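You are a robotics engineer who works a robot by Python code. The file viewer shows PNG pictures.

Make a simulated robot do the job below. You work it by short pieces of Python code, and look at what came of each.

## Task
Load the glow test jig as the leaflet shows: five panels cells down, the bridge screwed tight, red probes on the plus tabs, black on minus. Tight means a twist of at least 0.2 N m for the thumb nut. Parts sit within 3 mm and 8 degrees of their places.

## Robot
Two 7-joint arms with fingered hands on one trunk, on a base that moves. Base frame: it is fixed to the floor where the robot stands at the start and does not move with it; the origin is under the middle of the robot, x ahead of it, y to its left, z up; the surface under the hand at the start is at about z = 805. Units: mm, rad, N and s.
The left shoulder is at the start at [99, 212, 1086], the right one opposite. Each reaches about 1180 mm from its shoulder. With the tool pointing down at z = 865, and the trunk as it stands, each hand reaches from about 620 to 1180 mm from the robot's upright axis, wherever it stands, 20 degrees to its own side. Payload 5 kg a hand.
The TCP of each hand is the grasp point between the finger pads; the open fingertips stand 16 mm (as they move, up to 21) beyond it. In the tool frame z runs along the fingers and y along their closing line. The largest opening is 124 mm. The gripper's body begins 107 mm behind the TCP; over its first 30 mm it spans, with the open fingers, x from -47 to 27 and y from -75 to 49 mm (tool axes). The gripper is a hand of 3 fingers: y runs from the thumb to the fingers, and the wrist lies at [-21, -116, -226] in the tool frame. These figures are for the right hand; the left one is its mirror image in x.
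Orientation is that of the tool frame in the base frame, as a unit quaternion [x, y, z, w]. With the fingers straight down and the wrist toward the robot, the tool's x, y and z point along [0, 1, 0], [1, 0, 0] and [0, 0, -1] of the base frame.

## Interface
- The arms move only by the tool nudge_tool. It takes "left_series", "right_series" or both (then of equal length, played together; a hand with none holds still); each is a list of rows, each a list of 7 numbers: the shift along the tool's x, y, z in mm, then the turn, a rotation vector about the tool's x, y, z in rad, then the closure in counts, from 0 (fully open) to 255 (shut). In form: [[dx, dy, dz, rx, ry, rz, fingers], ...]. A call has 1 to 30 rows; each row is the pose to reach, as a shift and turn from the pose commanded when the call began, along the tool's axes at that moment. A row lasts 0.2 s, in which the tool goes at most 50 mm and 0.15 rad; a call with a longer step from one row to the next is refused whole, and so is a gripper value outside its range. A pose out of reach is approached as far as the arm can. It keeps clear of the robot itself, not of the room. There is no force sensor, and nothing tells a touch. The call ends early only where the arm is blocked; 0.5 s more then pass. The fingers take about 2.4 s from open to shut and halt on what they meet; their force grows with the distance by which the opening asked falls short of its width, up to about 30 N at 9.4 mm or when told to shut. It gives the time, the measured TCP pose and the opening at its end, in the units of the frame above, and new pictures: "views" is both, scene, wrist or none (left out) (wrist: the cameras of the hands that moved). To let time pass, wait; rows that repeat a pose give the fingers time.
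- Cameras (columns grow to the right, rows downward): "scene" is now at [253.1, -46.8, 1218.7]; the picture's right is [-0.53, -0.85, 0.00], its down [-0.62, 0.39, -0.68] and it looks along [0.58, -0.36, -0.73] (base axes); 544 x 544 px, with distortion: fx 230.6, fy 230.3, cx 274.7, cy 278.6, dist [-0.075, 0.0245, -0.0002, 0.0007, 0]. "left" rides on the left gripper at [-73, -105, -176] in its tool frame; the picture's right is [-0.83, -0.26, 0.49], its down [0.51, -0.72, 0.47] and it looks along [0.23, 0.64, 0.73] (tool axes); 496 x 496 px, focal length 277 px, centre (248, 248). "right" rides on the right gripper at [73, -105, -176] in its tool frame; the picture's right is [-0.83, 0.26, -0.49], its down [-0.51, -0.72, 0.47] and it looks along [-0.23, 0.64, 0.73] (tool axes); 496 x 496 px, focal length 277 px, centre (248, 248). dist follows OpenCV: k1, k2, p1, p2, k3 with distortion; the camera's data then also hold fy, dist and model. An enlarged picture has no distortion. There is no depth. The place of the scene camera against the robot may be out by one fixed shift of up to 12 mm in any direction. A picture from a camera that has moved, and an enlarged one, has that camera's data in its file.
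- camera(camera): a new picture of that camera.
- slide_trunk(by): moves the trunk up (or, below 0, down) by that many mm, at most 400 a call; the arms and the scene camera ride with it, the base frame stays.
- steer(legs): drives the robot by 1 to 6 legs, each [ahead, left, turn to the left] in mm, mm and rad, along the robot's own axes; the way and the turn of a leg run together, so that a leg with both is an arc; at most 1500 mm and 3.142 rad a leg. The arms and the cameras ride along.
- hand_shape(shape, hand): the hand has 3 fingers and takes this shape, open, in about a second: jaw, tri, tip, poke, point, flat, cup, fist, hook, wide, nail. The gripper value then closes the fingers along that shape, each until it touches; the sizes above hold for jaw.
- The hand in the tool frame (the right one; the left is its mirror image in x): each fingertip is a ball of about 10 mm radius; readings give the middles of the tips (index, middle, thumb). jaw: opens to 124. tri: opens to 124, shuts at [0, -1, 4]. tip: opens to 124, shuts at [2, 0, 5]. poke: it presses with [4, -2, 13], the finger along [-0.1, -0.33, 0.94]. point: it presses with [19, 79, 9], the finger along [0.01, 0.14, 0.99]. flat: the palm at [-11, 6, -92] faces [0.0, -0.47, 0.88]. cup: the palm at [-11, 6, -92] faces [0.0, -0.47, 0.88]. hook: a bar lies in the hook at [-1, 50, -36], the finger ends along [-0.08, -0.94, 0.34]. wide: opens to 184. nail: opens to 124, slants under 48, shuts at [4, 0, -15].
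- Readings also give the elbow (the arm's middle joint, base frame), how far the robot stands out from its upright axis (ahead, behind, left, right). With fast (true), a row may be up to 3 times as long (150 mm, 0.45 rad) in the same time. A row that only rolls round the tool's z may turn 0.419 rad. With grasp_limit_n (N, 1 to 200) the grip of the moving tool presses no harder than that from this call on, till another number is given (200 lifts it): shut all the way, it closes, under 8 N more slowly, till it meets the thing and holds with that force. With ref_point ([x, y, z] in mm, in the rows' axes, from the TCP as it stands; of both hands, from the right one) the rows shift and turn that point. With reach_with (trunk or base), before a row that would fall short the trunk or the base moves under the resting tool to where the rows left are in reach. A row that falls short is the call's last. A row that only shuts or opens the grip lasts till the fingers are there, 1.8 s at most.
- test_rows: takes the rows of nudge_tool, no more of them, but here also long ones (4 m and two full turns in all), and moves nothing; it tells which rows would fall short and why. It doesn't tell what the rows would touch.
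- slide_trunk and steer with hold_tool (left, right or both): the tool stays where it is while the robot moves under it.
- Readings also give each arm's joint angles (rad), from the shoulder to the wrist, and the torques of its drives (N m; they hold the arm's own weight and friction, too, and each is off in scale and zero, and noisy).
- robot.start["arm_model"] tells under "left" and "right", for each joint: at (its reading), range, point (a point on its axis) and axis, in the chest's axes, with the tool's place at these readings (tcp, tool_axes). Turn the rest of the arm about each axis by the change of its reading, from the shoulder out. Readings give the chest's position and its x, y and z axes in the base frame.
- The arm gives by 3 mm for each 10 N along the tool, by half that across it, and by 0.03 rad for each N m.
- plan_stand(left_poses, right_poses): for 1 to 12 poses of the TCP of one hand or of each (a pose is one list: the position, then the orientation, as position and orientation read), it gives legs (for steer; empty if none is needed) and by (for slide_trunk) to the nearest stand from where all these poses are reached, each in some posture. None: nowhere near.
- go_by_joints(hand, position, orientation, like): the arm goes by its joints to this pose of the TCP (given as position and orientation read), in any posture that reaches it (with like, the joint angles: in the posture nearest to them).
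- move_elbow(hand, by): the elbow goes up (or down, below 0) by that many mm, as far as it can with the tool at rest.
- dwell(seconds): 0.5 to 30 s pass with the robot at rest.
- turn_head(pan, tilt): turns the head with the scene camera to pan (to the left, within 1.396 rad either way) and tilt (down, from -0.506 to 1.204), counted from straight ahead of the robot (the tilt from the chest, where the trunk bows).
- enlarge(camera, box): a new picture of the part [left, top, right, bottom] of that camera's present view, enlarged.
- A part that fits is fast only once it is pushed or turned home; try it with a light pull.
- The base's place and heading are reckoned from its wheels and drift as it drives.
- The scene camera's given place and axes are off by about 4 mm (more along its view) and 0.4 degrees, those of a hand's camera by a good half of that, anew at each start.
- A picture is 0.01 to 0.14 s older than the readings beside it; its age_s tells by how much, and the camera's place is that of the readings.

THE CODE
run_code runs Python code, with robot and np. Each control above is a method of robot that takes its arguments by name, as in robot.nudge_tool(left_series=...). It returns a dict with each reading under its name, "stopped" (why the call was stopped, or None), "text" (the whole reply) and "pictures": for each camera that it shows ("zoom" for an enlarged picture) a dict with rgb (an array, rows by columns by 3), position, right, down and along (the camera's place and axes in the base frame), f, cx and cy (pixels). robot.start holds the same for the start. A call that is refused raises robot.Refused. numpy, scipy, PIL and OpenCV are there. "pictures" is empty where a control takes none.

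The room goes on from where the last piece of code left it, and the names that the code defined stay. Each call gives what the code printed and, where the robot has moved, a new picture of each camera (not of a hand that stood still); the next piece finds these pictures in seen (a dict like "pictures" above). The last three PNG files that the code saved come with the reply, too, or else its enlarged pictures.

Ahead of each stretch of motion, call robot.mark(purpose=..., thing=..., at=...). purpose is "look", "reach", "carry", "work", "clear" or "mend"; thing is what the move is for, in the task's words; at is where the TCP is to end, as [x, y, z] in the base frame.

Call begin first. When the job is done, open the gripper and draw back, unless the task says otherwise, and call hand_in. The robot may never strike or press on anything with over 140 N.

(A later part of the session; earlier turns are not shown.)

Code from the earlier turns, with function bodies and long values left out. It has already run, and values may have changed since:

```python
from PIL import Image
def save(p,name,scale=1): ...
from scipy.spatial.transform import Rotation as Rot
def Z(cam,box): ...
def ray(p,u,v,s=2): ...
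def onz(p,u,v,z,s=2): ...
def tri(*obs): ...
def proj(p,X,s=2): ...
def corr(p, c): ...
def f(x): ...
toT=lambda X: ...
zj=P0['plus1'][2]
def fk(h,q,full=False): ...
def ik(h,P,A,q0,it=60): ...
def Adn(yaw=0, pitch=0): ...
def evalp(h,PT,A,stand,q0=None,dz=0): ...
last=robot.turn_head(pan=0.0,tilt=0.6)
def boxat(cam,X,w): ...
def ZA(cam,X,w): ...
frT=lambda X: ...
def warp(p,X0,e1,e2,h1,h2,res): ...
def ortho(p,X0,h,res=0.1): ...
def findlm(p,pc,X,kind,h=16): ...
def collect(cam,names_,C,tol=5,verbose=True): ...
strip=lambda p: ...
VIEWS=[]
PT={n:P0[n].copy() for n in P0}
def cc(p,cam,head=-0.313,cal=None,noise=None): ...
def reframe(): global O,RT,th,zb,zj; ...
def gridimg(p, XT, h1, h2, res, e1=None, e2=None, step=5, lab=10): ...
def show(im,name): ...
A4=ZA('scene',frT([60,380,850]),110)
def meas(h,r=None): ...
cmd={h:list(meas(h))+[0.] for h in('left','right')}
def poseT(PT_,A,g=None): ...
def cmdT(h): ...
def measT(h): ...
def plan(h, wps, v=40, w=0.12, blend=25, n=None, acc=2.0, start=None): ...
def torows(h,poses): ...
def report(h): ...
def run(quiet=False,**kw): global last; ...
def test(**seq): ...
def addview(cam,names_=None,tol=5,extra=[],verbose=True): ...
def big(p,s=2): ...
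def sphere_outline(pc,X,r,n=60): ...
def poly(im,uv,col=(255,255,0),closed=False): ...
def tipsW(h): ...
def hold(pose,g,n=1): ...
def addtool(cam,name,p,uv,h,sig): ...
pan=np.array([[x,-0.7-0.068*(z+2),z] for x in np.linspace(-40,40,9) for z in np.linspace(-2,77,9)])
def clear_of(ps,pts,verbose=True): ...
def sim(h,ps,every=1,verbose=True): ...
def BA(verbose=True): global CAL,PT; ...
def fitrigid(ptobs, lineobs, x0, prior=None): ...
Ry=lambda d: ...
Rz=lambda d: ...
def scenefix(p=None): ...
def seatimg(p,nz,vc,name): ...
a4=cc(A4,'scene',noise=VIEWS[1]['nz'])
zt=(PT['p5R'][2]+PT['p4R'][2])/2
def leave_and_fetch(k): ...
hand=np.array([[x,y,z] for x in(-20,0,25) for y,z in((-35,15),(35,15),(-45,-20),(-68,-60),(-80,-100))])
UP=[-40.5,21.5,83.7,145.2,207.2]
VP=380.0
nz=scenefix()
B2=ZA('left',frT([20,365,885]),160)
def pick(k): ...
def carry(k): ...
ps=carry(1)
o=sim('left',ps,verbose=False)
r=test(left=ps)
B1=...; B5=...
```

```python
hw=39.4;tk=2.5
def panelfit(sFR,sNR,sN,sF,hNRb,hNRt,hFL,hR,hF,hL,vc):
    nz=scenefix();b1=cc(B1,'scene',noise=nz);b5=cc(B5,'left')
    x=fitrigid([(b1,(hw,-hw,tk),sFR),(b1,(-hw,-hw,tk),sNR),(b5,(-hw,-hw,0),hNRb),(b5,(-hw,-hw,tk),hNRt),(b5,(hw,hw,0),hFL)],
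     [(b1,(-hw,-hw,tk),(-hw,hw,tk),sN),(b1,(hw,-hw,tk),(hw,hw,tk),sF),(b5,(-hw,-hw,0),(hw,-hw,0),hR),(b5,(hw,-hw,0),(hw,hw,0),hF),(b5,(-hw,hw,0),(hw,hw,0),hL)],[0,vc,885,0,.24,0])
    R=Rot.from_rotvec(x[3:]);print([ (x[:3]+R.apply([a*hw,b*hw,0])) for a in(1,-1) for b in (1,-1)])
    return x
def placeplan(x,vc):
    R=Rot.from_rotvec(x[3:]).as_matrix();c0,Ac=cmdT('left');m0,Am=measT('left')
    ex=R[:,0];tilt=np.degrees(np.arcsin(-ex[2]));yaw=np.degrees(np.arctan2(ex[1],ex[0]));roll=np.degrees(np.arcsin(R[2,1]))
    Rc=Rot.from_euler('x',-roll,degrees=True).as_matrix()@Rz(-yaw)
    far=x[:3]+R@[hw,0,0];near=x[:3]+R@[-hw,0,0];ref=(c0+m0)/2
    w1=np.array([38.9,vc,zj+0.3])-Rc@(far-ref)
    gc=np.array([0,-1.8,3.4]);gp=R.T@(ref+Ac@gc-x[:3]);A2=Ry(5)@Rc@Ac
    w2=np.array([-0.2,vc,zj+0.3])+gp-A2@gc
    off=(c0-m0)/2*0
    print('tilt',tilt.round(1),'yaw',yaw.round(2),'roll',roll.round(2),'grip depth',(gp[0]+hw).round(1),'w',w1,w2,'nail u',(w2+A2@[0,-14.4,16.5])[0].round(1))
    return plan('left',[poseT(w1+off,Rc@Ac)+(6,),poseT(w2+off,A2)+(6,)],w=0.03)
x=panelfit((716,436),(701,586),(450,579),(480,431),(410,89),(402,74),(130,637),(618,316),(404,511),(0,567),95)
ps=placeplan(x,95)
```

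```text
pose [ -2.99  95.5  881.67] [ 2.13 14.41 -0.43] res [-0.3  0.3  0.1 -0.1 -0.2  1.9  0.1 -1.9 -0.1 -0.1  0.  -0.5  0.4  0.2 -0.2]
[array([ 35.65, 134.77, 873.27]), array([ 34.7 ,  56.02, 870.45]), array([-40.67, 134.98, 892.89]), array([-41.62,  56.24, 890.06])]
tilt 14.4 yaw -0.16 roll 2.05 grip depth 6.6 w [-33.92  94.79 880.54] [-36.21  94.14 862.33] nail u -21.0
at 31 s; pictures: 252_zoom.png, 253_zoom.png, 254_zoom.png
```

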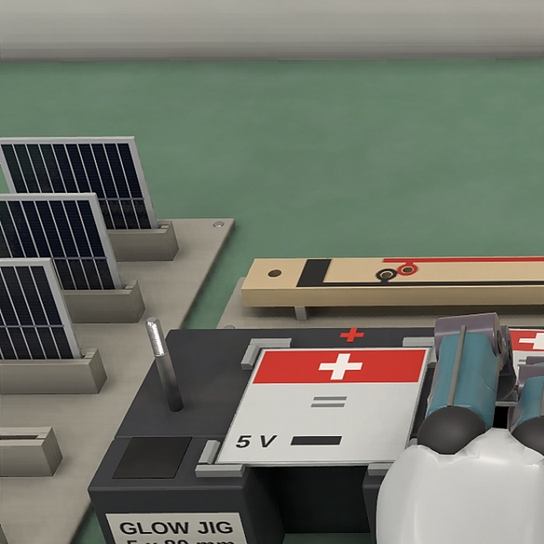

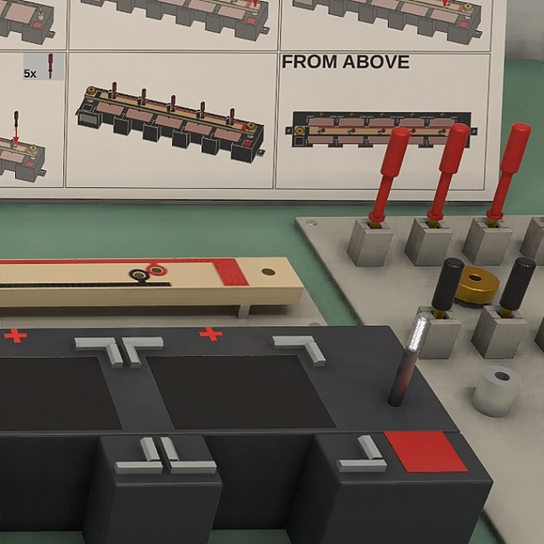

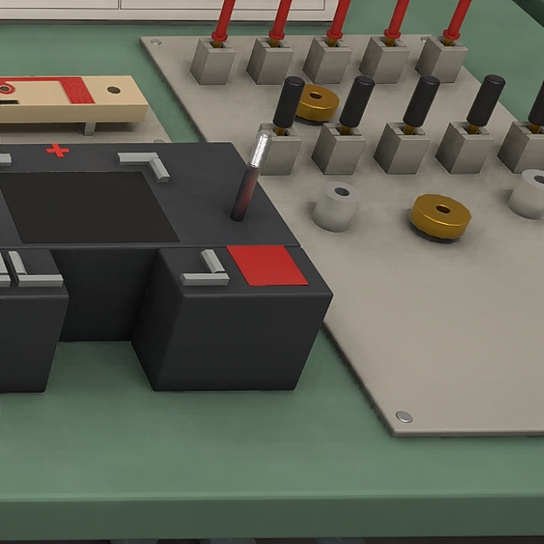

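```python
def placeplan(x,vc,dp=3):
    R=Rot.from_rotvec(x[3:]).as_matrix();c0,Ac=cmdT('left');m0,Am=measT('left')
    ex=R[:,0];tilt=np.degrees(np.arcsin(-ex[2]));yaw=np.degrees(np.arctan2(ex[1],ex[0]));roll=np.degrees(np.arcsin(R[2,1]))
    Rc=Rot.from_euler('x',-roll,degrees=True).as_matrix()@Rz(-yaw)
    far=x[:3]+R@[hw,0,0];ref=c0
    w1=np.array([38.9,vc+0.3,zj+0.3])-Rc@(far-ref)
    gc=np.array([0,-1.8,3.4]);gp=R.T@(ref+Ac@gc-x[:3]);A2=Ry(dp)@Rc@Ac
    w2=np.array([-0.2,vc+0.3,zj+0.0])+gp-A2@gc
    print('tilt',tilt.round(1),'yaw',yaw.round(2),'roll',roll.round(2),'grip depth',(gp[0]+hw).round(1),'w',w1,w2,'nail u',(w2+A2@[0,-14.4,16.5])[0].round(1))
    return plan('left',[poseT(w1,Rc@Ac)+(6,),poseT(w2,A2)+(6,)],w=0.03)
def dummy(): Image.new('RGB',(8,8)).save('z.png')
ps=placeplan(x,95,2);run(left=ps);print(last['left_fingertips'])
nz=scenefix();B1=ZA('scene',frT([-10,95,865]),91);seatimg(B1,nz,95,'a.png')
```

```text
tilt 14.4 yaw -0.16 roll 2.05 grip depth 6.2 w [-34.27  95.95 880.86] [-36.52  95.31 862.42] nail u -22.2
left at [-37.84  93.83 863.9 ] err [-1.32 -1.48  1.48] rot err mrad [ 1.58 -2.14  1.3 ] gap 0.0 g 255 q [ 1.39  0.74 -1.45  2.17 -1.25 -1.46  1.7 ]
[[-7.5, 5.8, 4.1], [16.4, 7.9, 4.4], [0.3, -10.2, 3.0]]
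at 33 s; pictures: scene, left, a.png
```

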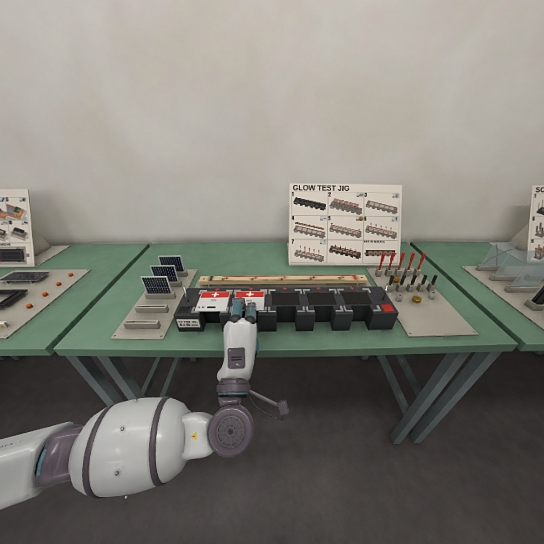

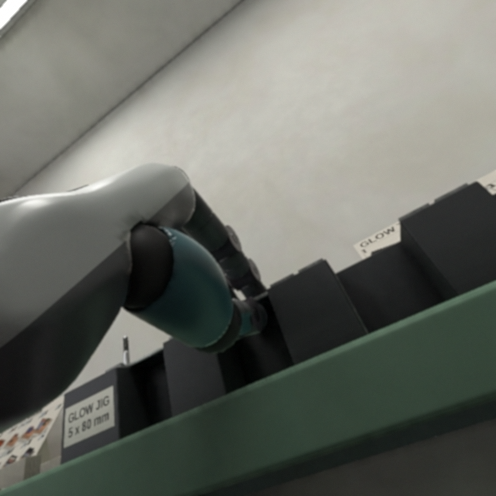

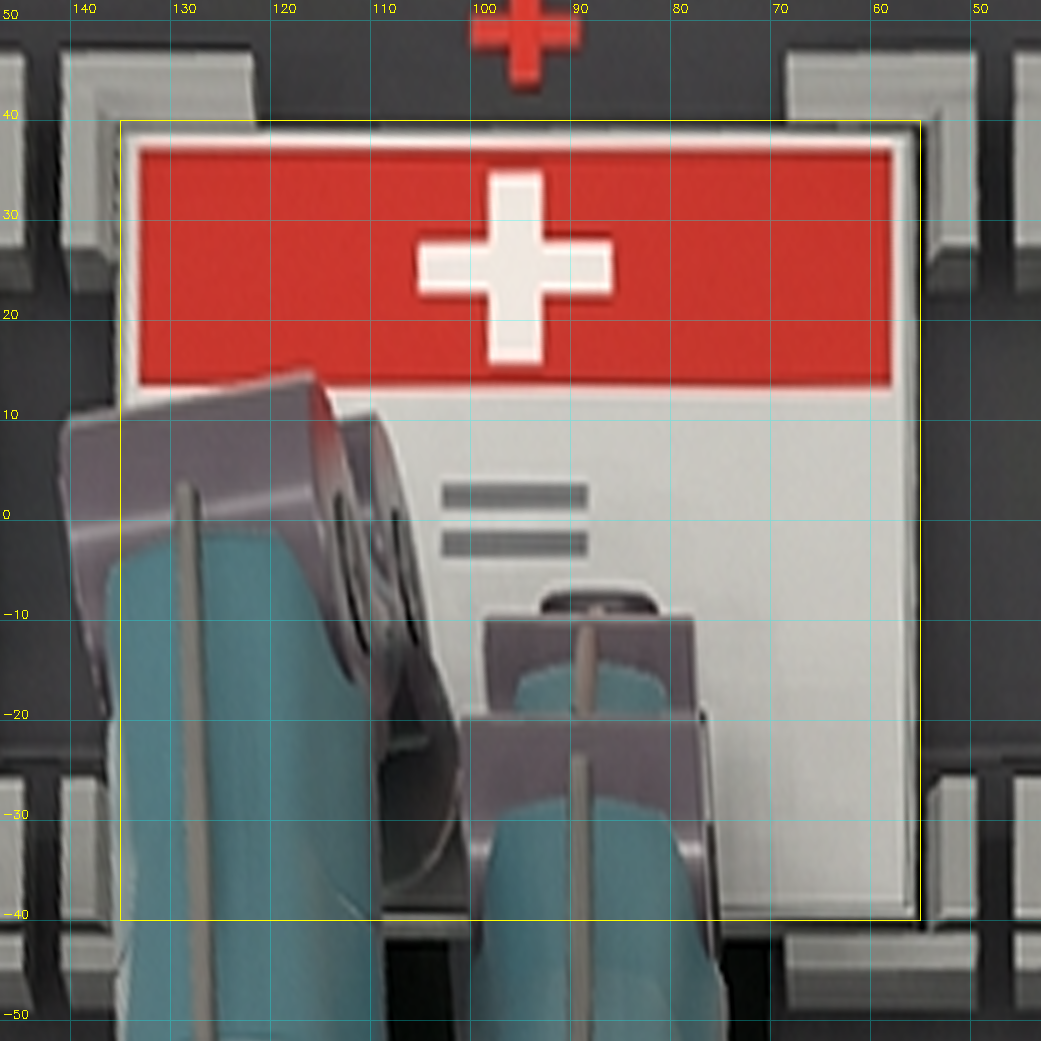

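```python
ORD=['first','second','third','fourth','fifth']
def leave_and_fetch(k):
    c0,Ac=cmdT('left');v0=c0[1]
    op=hold(cmd['left'],226,1)
    st=[cmd['left'][0],cmd['left'][1],226]
    wps=[poseT(c0+[-28,0,1],Ac,220)+(14,),poseT([c0[0]-26,v0,915],Adn(0,80),205)+(25,),poseT([-15,v0+0.2*(VP-v0),975],Adn(0,62),190),poseT([UP[k]-20,VP-50,970],Adn(0,16),180),poseT([UP[k],VP,925],Adn(),180),poseT([UP[k],VP,883.8],Adn(),205)+(18,)]
    ps=plan('left',wps,start=st)
    return op+ps+hold(ps[-1],255,2)
def cycle(k):
    global B1,B5,nz
    ps=leave_and_fetch(k);print(len(ps));clear_of(ps[6:-8],hand);r=test(left=ps)
    if 'every row' not in r['text']: return
    robot.mark(purpose='clear',thing=ORD[k-1]+' panel',at=list(ps[5][0]))
    if not run(left=ps[:1],quiet=True): return
    robot.mark(purpose='reach',thing=ORD[k]+' panel',at=list(ps[-1][0]))
    if not run(left=ps[1:],grasp_limit_n=20): return
    print(last['left_fingertips'])
    nz=scenefix();Bx=ZA('scene',frT([-10,190-95*(k-1),865]),91);seatimg(Bx,nz,190-95*(k-1),'c.png')
    ps=carry(k);print(len(ps));clear_of(ps[7:],pan);r=test(left=ps)
    if 'every row' not in r['text']: return
    robot.mark(purpose='carry',thing=ORD[k]+' panel',at=list(frT([-38,190-95*k,863])))
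    run(left=ps);print(last['left_fingertips'])
    B1=ZA('scene',frT([-15,190-95*k,875]),91);save(B1,'a.png',2)
    B5=Z('left',[235,270,365,400]);im=big(B5).astype(float);show(np.clip(255*(im/255)**0.55,0,255).astype(np.uint8),'b.png')
cycle(2)
```

```text
23
{'stud': np.float64(29.4), 'jig': np.float64(39.1), 'rack': np.float64(55.9)}
every row is in reach
left fingertips at the last pose, as now bent (base frame): [[783.0, -4.0, 879.0], [792.0, 18.0, 880.0], [770.0, 8.0, 881.0]]
left at [ 83.26 378.22 882.8 ] err [-0.44 -1.78 -1.  ] rot err mrad [-0.43  2.8  -3.5 ] gap 1.1 g 255 q [ 1.88  1.07 -1.11  1.81  1.05 -1.28  0.71]
[[-7.3, 7.1, 4.9], [15.0, 7.8, 4.4], [-0.1, -10.2, 3.3]]
19
{'stud': np.float64(60.0), 'jig': np.float64(14.2), 'rack': 1000000000.0}
every row is in reach
left fingertips at the last pose, as now bent (base frame): [[552.0, -329.0, 899.0], [558.0, -307.0, 900.0], [550.0, -320.0, 883.0]]
left at [-38.02  -1.39 892.  ] err [-0.02 -1.89 -1.  ] rot err mrad [ 0.03  0.74 -1.84] gap 0.0 g 255 q [ 1.58  0.54 -1.59  2.15 -1.1  -1.6   1.55]
[[-9.5, 6.6, 5.8], [15.0, 7.8, 4.4], [-1.3, -9.5, 3.2]]
at 44 s; pictures: scene, left, c.png, a.png, b.png
```

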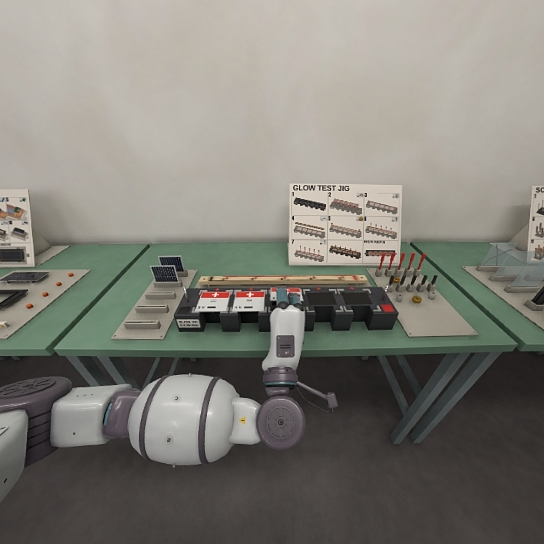

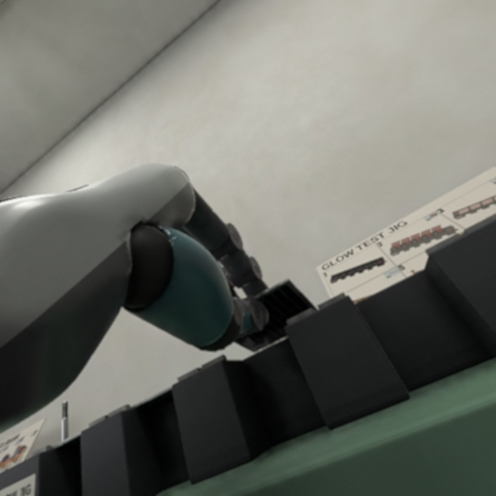

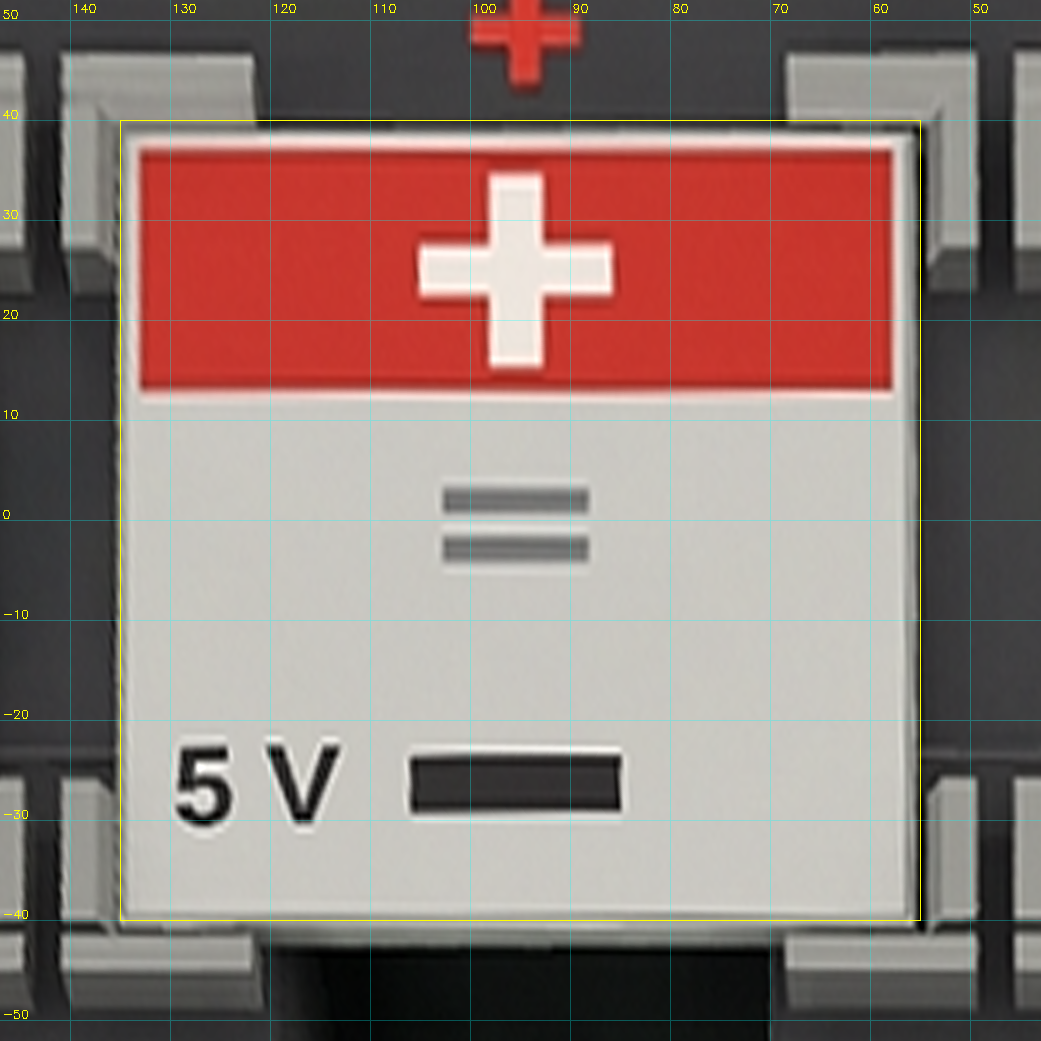

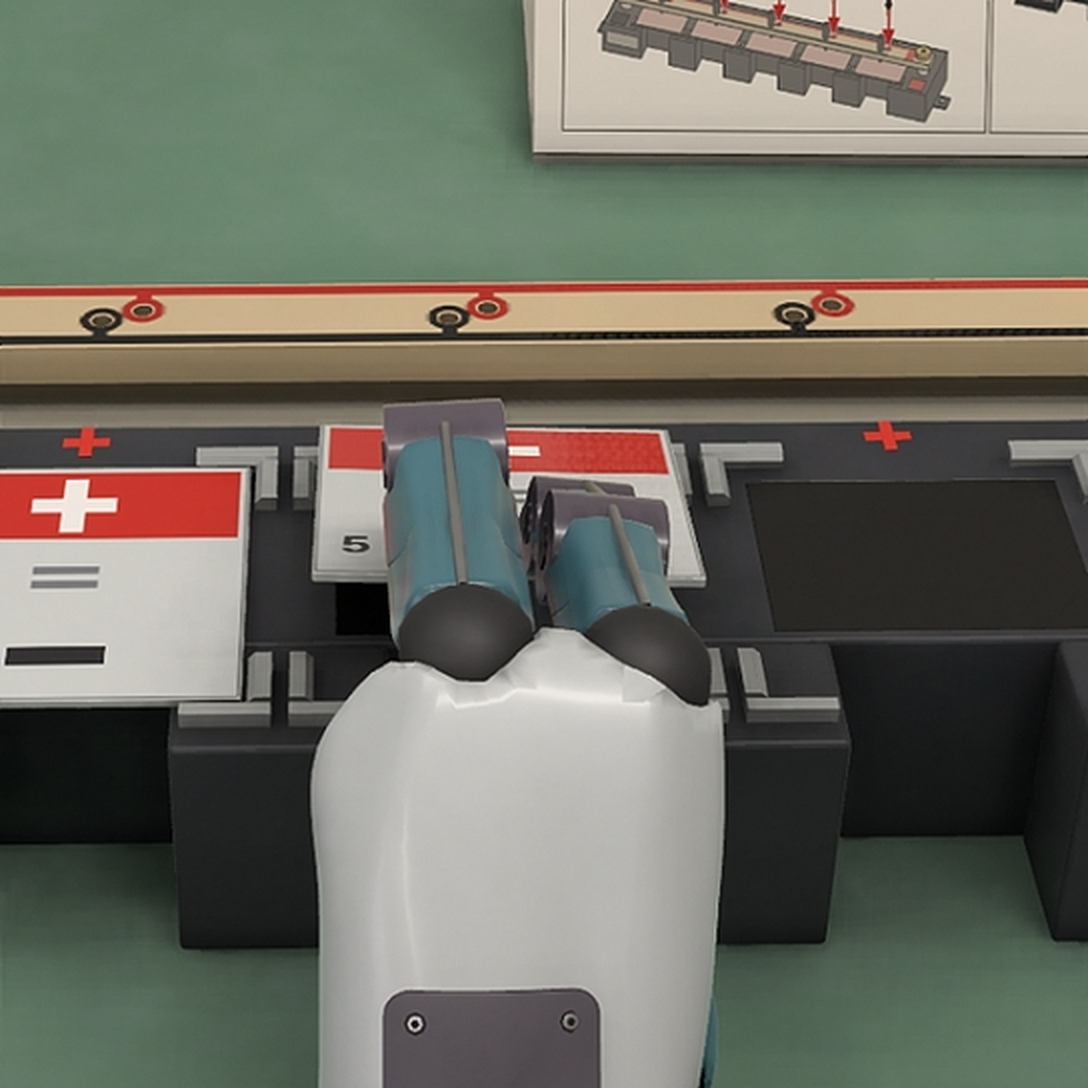

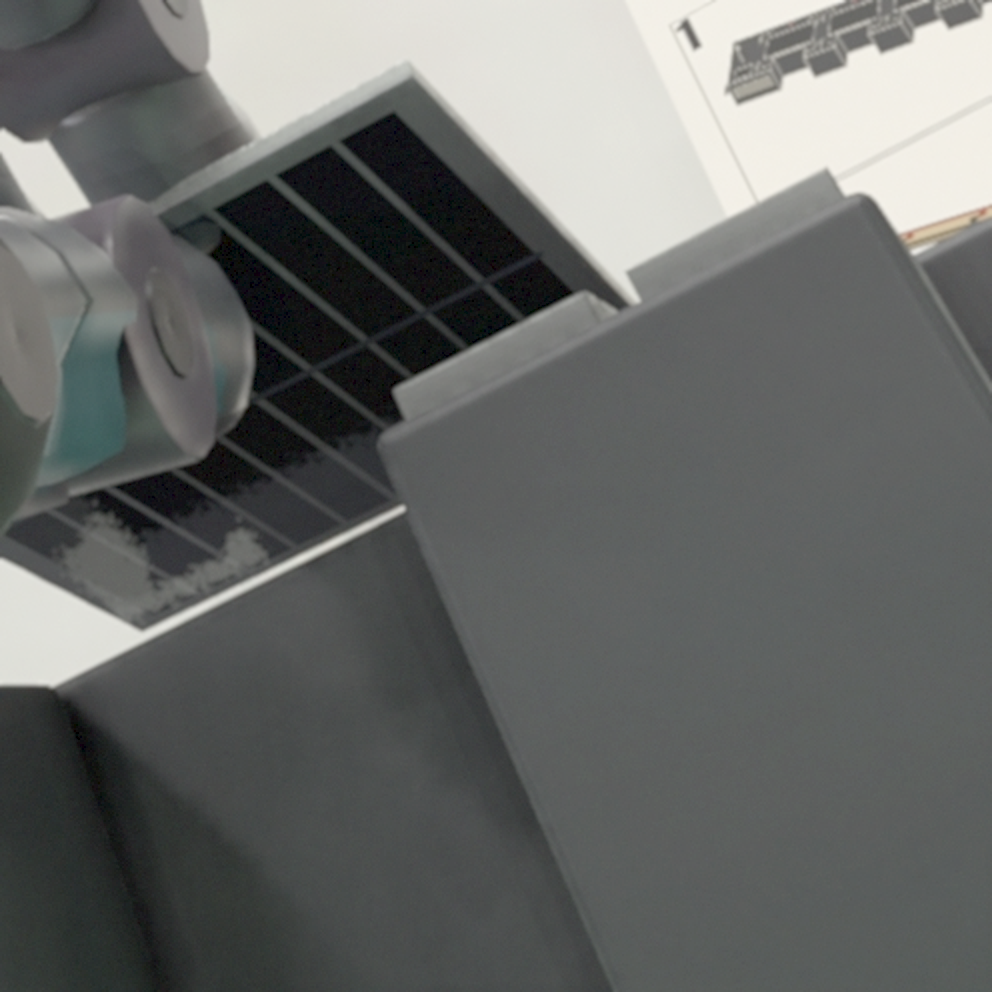

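```python
x=panelfit((667,430),(705,578),(313,574),(320,425),(415,77),(407,62),(143,630),(627,302),(403,504),(0,556),0)
ps=placeplan(x,-0.3,2);run(left=ps);print(last['left_fingertips'])
nz=scenefix();B1=ZA('scene',frT([-10,0,865]),91);seatimg(B1,nz,0,'a.png')
```

```text
pose [ -1.33  -0.76 881.42] [ 0.94 14.21 -0.75] res [ 0.9 -0.4  1.5  0.1 -0.1  1.8 -0.2 -1.6  0.   0.3 -0.5 -0.2 -0.4 -0.2 -0.2]
[array([ 37.45,  38.2 , 872.32]), array([ 36.27, -40.59, 871.17]), array([-38.93,  39.06, 891.67]), array([-40.12, -39.72, 890.52])]
tilt 14.2 yaw -0.65 roll 0.84 grip depth 4.5 w [-35.98   1.16 880.97] [-38.19   0.89 862.35] nail u -23.9
left at [-38.61  -0.22 862.5 ] err [-0.41 -1.1   0.15] rot err mrad [-2.45 -3.81 -2.88] gap 0.0 g 255 q [ 1.54  0.53 -1.62  2.08 -1.19 -1.62  1.61]
[[-9.5, 6.6, 5.8], [15.0, 7.8, 4.4], [-0.9, -10.7, 2.5]]
at 46 s; pictures: scene, left, a.png
```

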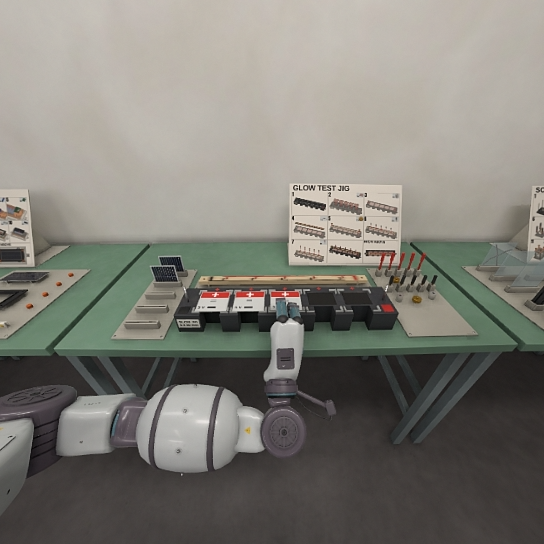

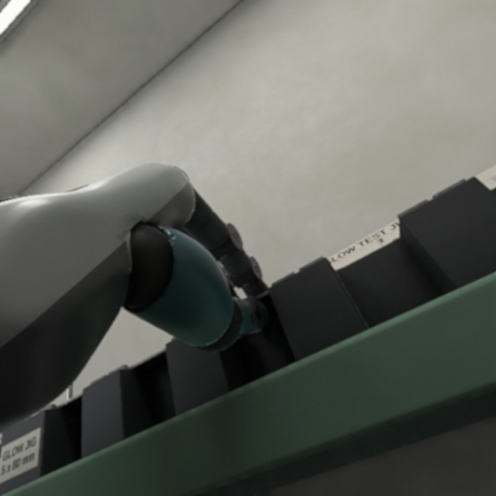

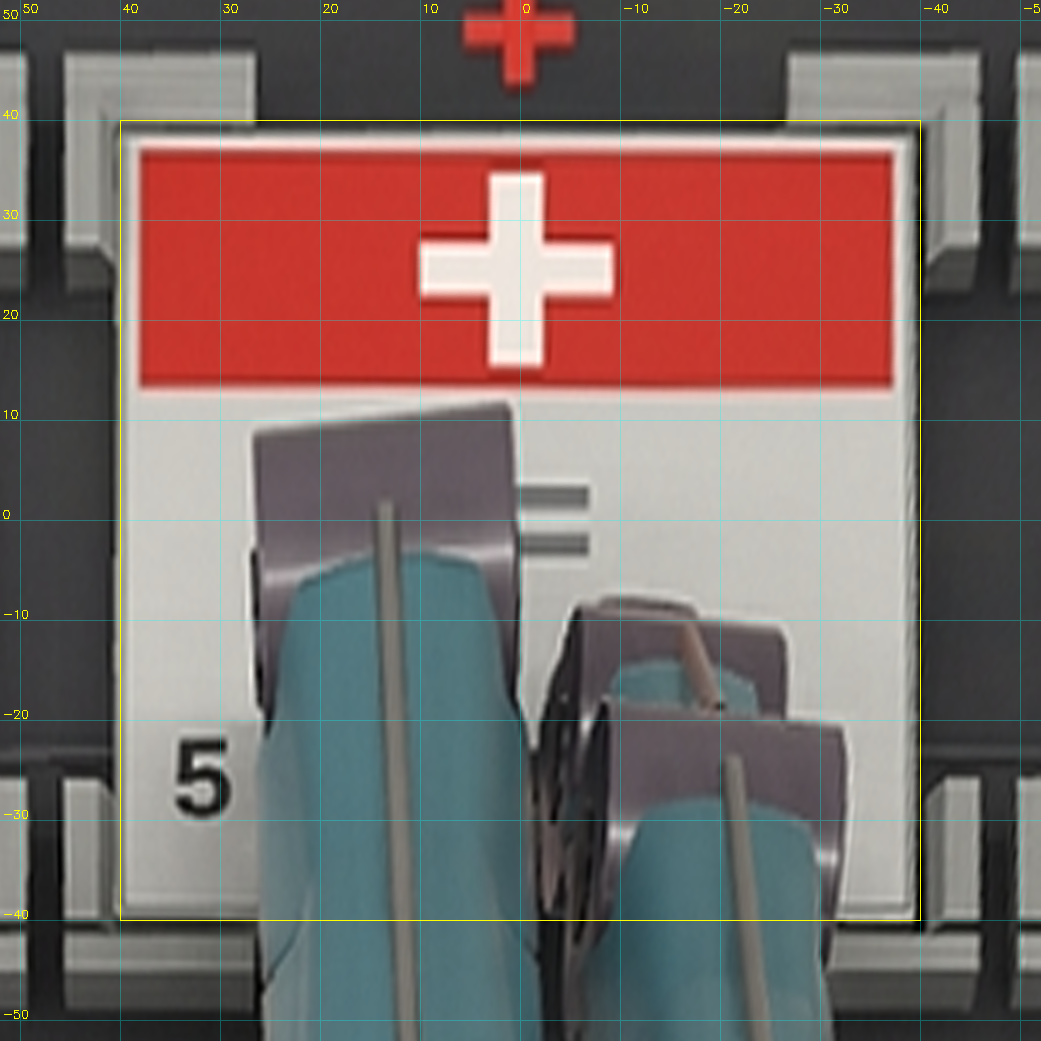

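```python
print(toT(last['left_elbow']));VP=380.8
cycle(3);print(toT(last['left_elbow']))
```

```text
[-298.76  456.88  822.1 ]
24
{'stud': np.float64(54.1), 'jig': np.float64(36.2), 'rack': np.float64(55.7)}
every row is in reach
left fingertips at the last pose, as now bent (base frame): [[842.0, -24.0, 879.0], [850.0, -1.0, 880.0], [828.0, -11.0, 881.0]]
left at [147.43 380.03 885.2 ] err [ 2.23 -0.77  1.4 ] rot err mrad [ 3.66 -5.16  0.91] gap 0.0 g 255 q [ 1.98  0.97 -1.21  1.62  1.07 -1.23  0.65]
[[-8.1, 6.4, 6.1], [14.7, 6.7, 5.5], [0.2, -10.9, 3.4]]
22
{'stud': np.float64(84.5), 'jig': np.float64(14.2), 'rack': np.float64(35.1)}
every row is in reach
left fingertips at the last pose, as now bent (base frame): [[523.0, -420.0, 898.0], [530.0, -398.0, 899.0], [521.0, -410.0, 881.0]]
left at [-39.01 -95.09 892.3 ] err [-1.01 -0.59 -0.7 ] rot err mrad [-1.48  5.64  1.11] gap 0.0 g 255 q [ 1.66  0.33 -1.67  2.02 -1.05 -1.72  1.51]
[[-8.1, 6.4, 6.1], [16.7, 7.0, 4.8], [0.2, -10.9, 3.4]]
[-241.58  366.34  844.  ]
at 59 s; pictures: scene, left, c.png, a.png, b.png
```

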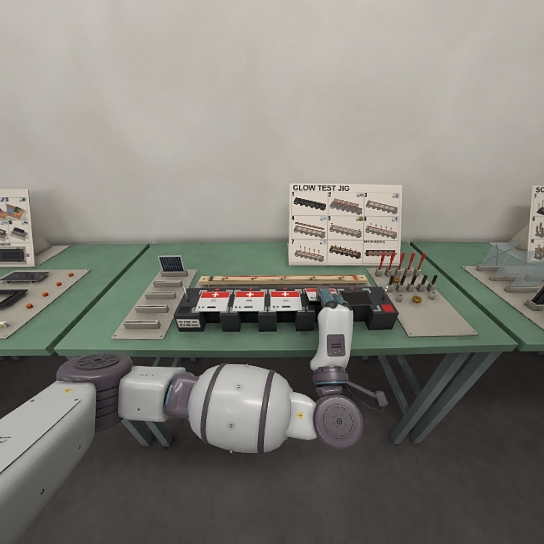

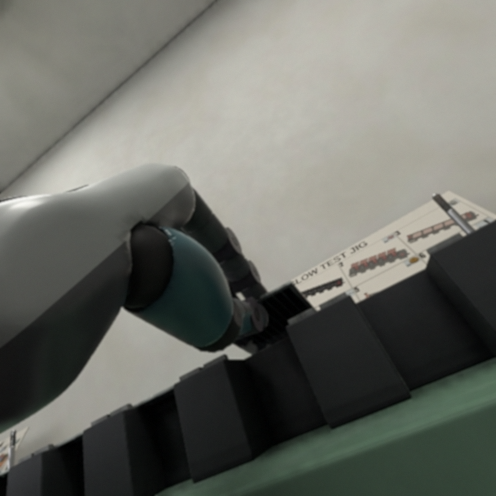

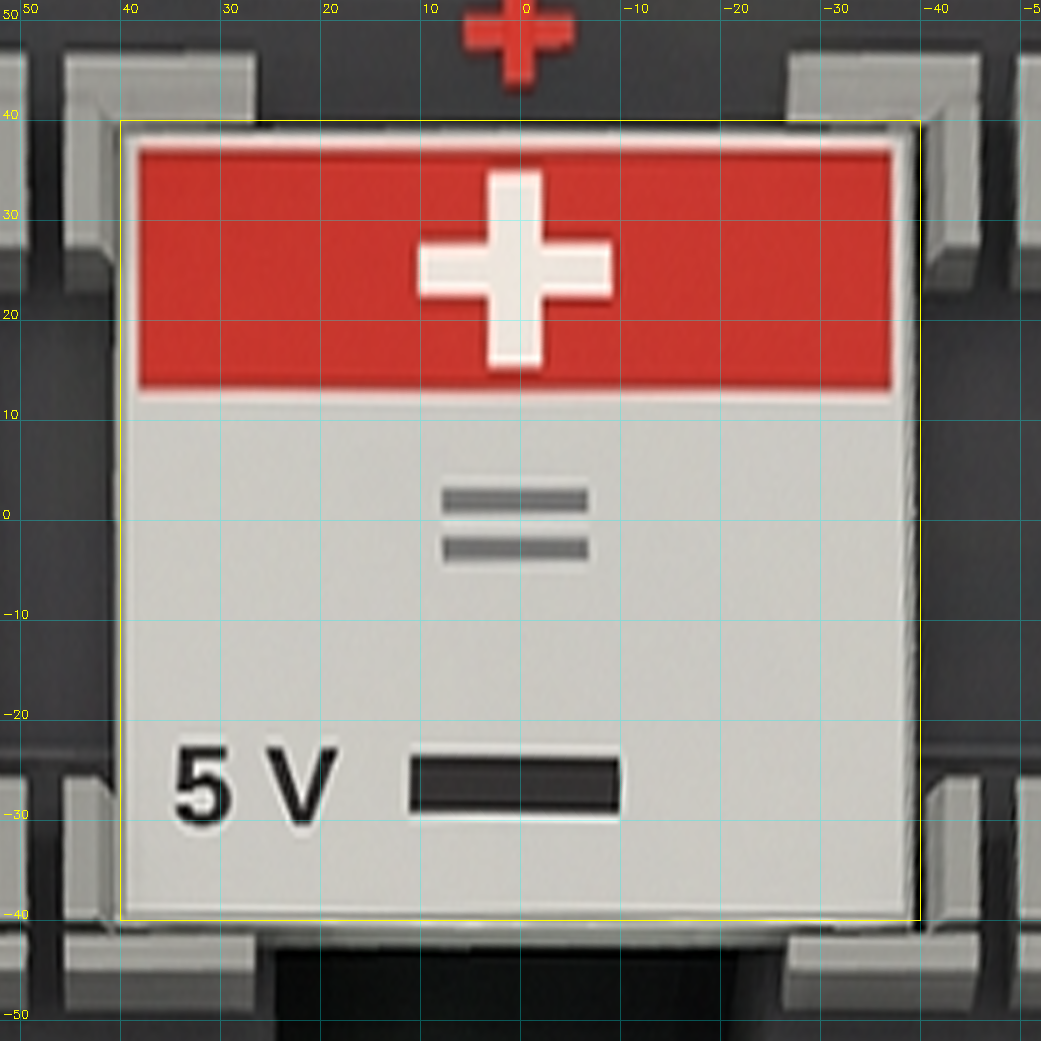

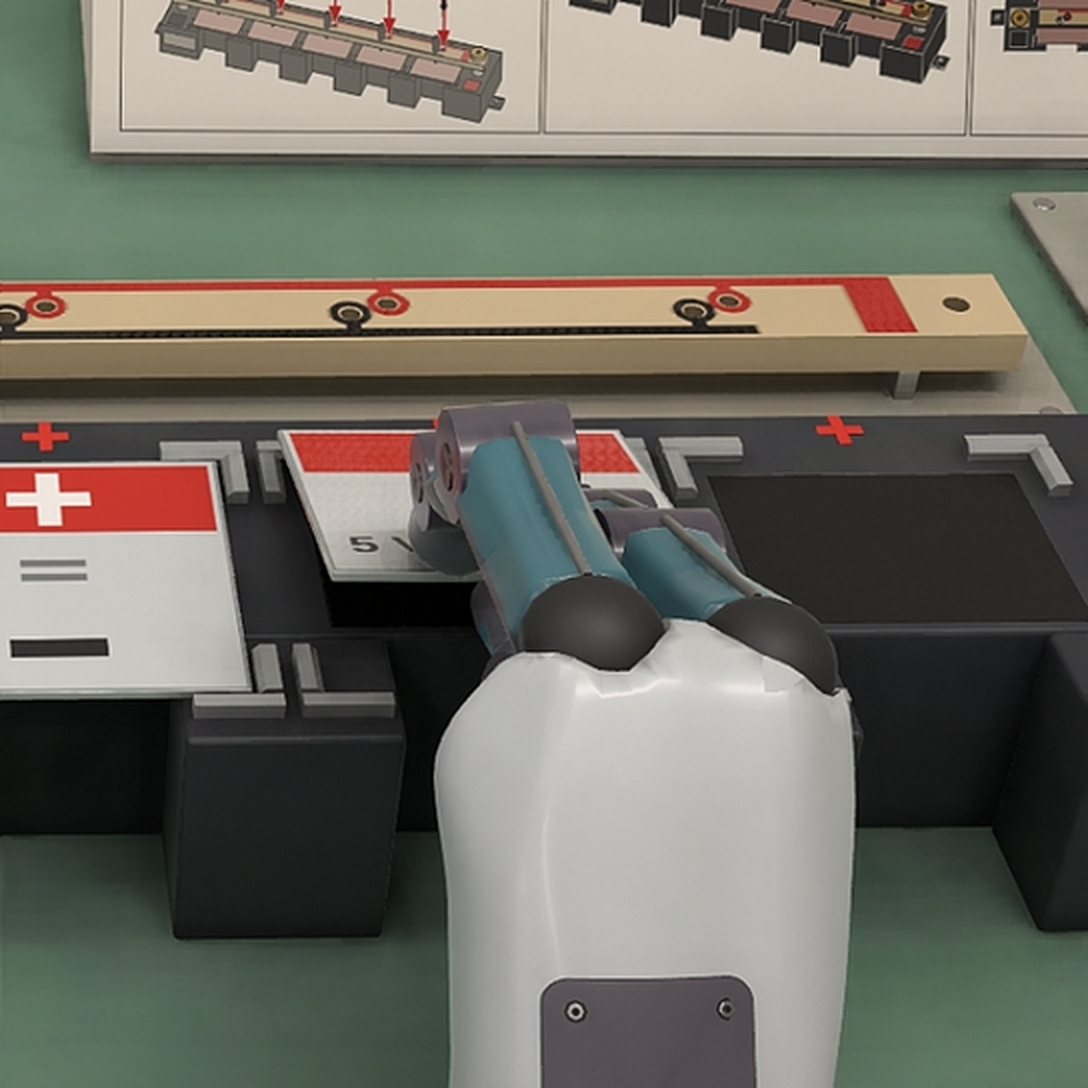

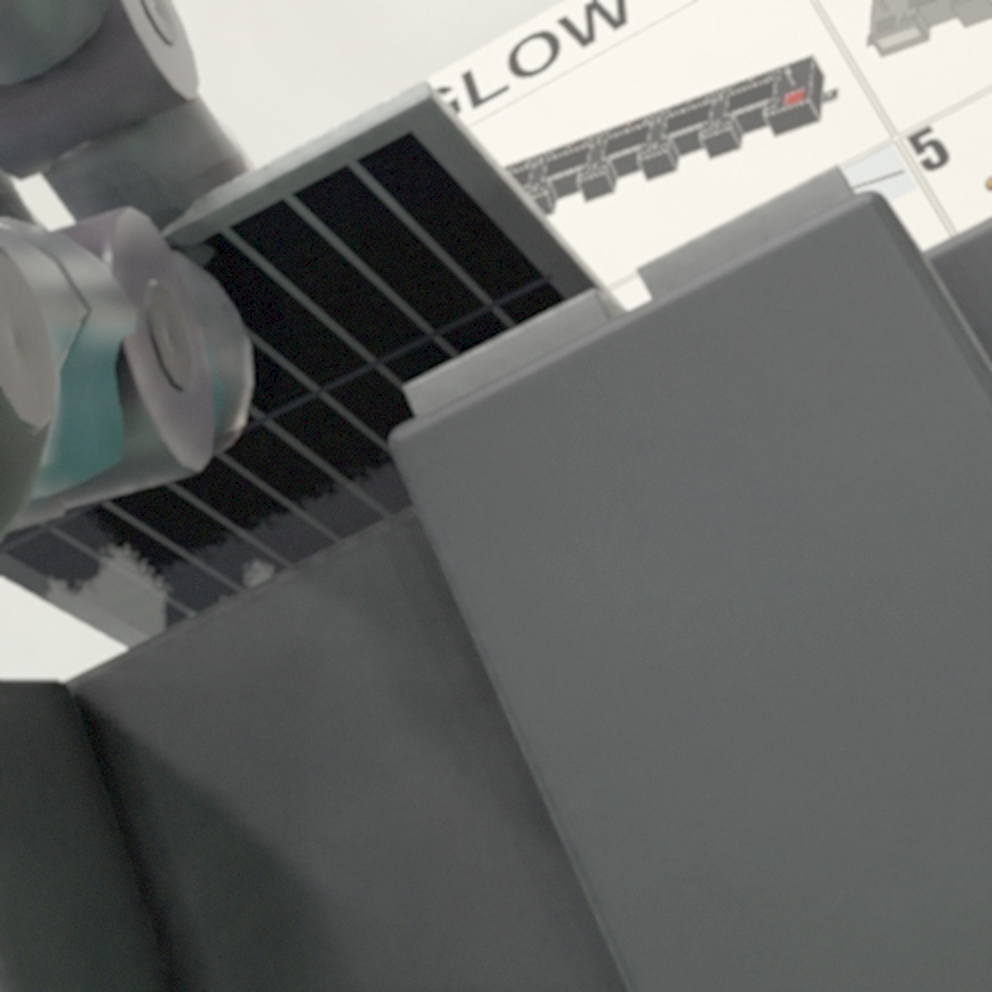

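```python
def pfit(pts,lines,vc):
    nz=scenefix();P={'s':cc(B1,'scene',noise=nz),'h':cc(B5,'left')}
    def M(s): return ((1 if s[0]=='F' else -1)*hw,(1 if s[1]=='L' else -1)*hw,tk if s[2]=='t' else 0)
    x=fitrigid([(P[c],M(n),uv) for c,n,uv in pts],[(P[c],M(a),M(b),uv) for c,a,b,uv in lines],[0,vc,885,0,.24,0])
    R=Rot.from_rotvec(x[3:]);print([ (x[:3]+R.apply([a*hw,b*hw,0])) for a in(1,-1) for b in (1,-1)]);return x
x=pfit([('s','FLt',(279,430)),('s','FRt',(621,431)),('s','NLt',(333,573)),('h','NRb',(433,98)),('h','NRt',(425,83))],
 [('s','NLt','NRt',(470,575)),('s','FRt','NRt',(669,503)),('h','NRb','FRb',(595,289)),('h','NLb','FLb',(0,574)),('h','NLb','FLb',(130,648))],-95)
ps=placeplan(x,-95.3,2)
```

```text
pose [ -1.3  -92.92 879.19] [ 0.97 15.14  0.67] res [-0.2  0.7 -2.2  0.4  0.7  0.4 -0.2  1.9 -0.4 -1.5  0.7 -0.6  1.5 -0.3  0.7]
[array([ 36.36, -52.98, 869.63]), array([  37.1 , -131.77,  868.18]), array([-39.7 , -54.07, 890.19]), array([ -38.96, -132.85,  888.75])]
tilt 15.1 yaw 0.82 roll 1.05 grip depth 3.9 w [-35.85 -95.62 883.84] [-38.82 -95.97 863.97] nail u -24.5
at 59 s; pictures: 396_zoom.png, 397_zoom.png, 398_zoom.png
```

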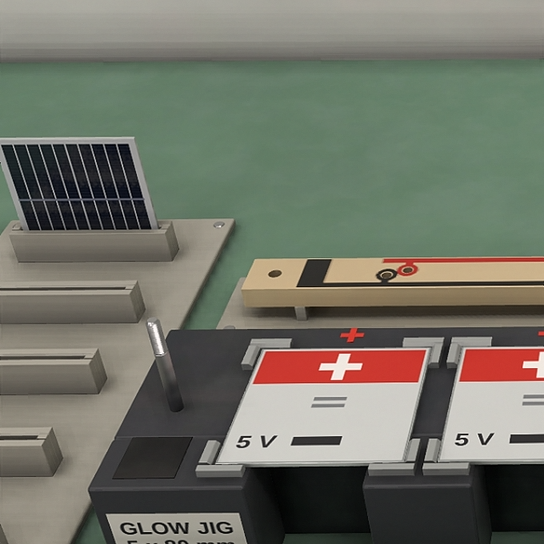

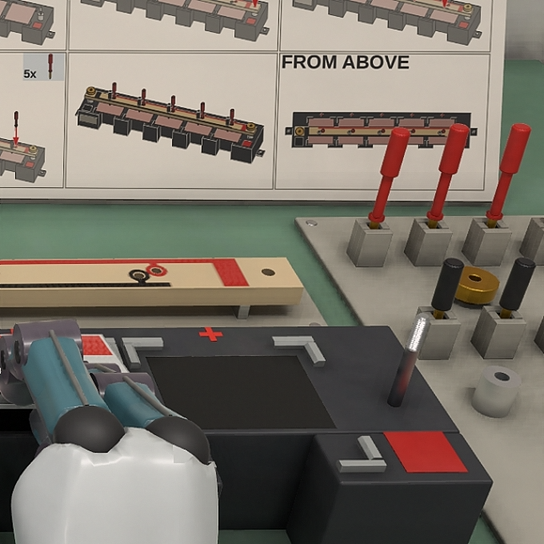

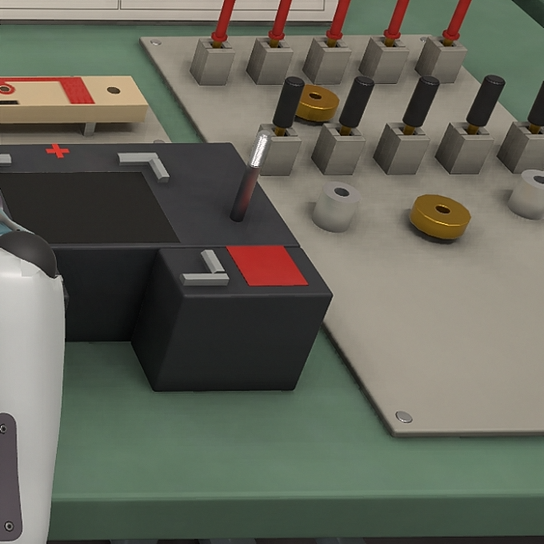

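```python
run(left=ps);print(last['left_fingertips'],toT(last['left_elbow']))
nz=scenefix();B1=ZA('scene',frT([-10,-95,865]),91);seatimg(B1,nz,-95,'a.png')
```

```text
left at [-39.24 -95.37 864.4 ] err [-0.42  0.6   0.43] rot err mrad [-1.82 -1.6  -3.4 ] gap 0.0 g 255 q [ 1.63  0.33 -1.71  1.97 -1.13 -1.72  1.59]
[[-8.1, 6.4, 6.1], [16.7, 7.0, 4.8], [0.2, -10.9, 3.4]] [-247.77  366.69  829.5 ]
at 61 s; pictures: scene, left, a.png
```

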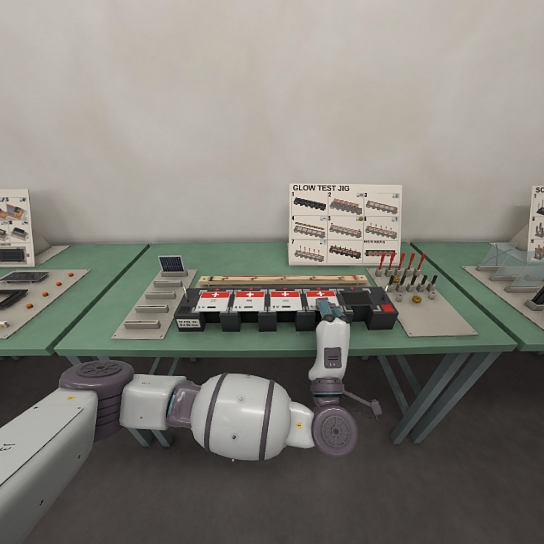

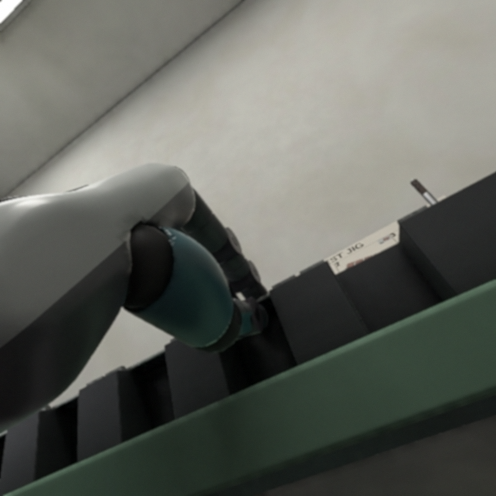

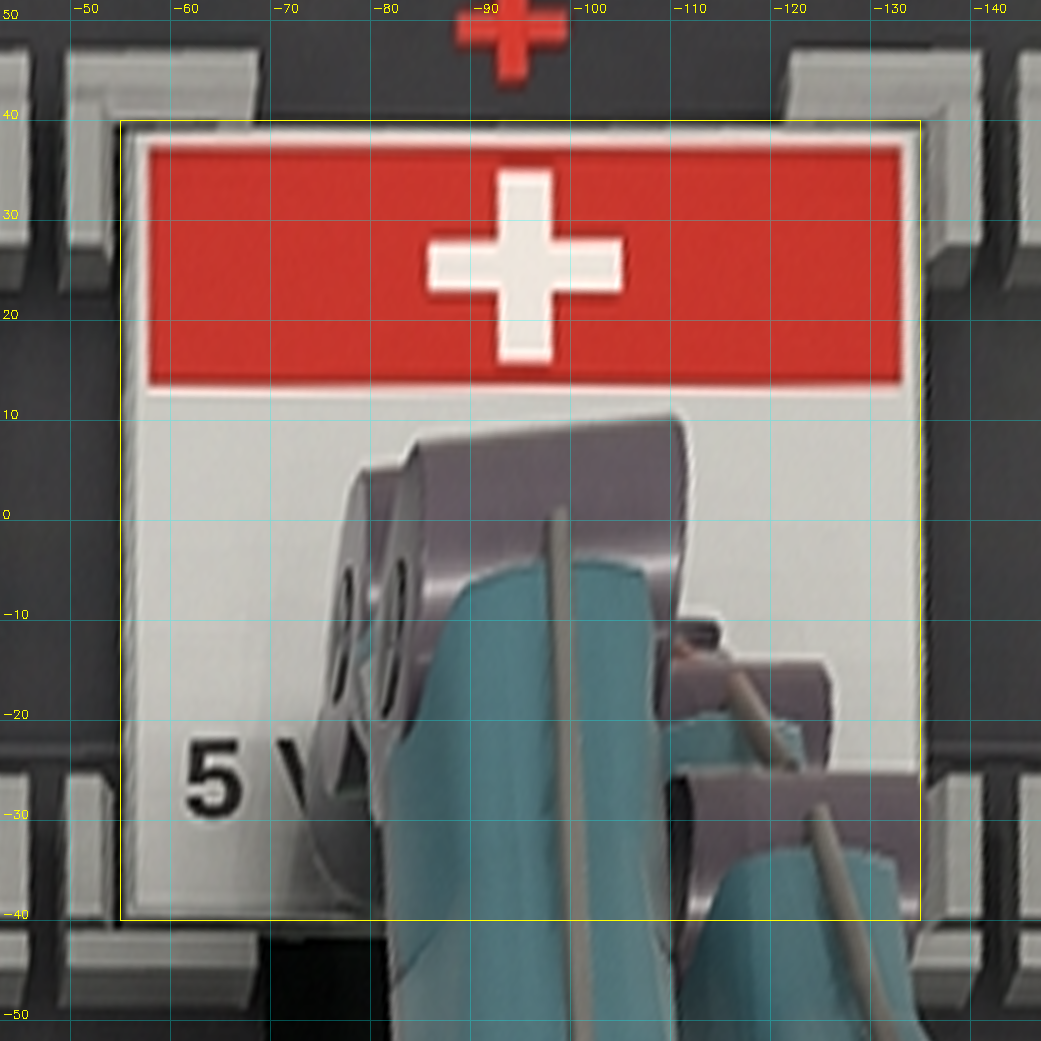

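```python
VP=380.2
cycle(4);print(toT(last['left_elbow']))
```

```text
27
{'stud': np.float64(83.6), 'jig': np.float64(34.3), 'rack': np.float64(55.7)}
every row is in reach
left fingertips at the last pose, as now bent (base frame): [[900.0, -41.0, 879.0], [909.0, -19.0, 879.0], [887.0, -29.0, 881.0]]
left at [207.11 380.1  884.4 ] err [-0.09 -0.1   0.6 ] rot err mrad [ 1.18  1.61 -3.5 ] gap 0.1 g 255 q [ 1.95  0.84 -1.11  1.42  1.04 -1.24  0.53]
[[-8.3, 6.7, 4.7], [14.8, 7.0, 4.2], [0.7, -10.7, 2.8]]
25
{'stud': np.float64(28.5), 'jig': np.float64(14.2), 'rack': np.float64(32.0)}
every row is in reach
left fingertips at the last pose, as now bent (base frame): [[494.0, -510.0, 899.0], [500.0, -488.0, 900.0], [492.0, -501.0, 882.0]]
left at [ -39.03 -189.84  892.1 ] err [-1.03 -0.34 -0.9 ] rot err mrad [-1.48  5.64  1.11] gap 0.1 g 255 q [ 1.63  0.12 -1.64  1.85 -1.06 -1.71  1.47]
[[-8.3, 6.7, 4.7], [14.8, 7.0, 4.2], [0.7, -10.7, 2.8]]
[-237.01  272.    823.  ]
at 75 s; pictures: scene, left, c.png, a.png, b.png
```

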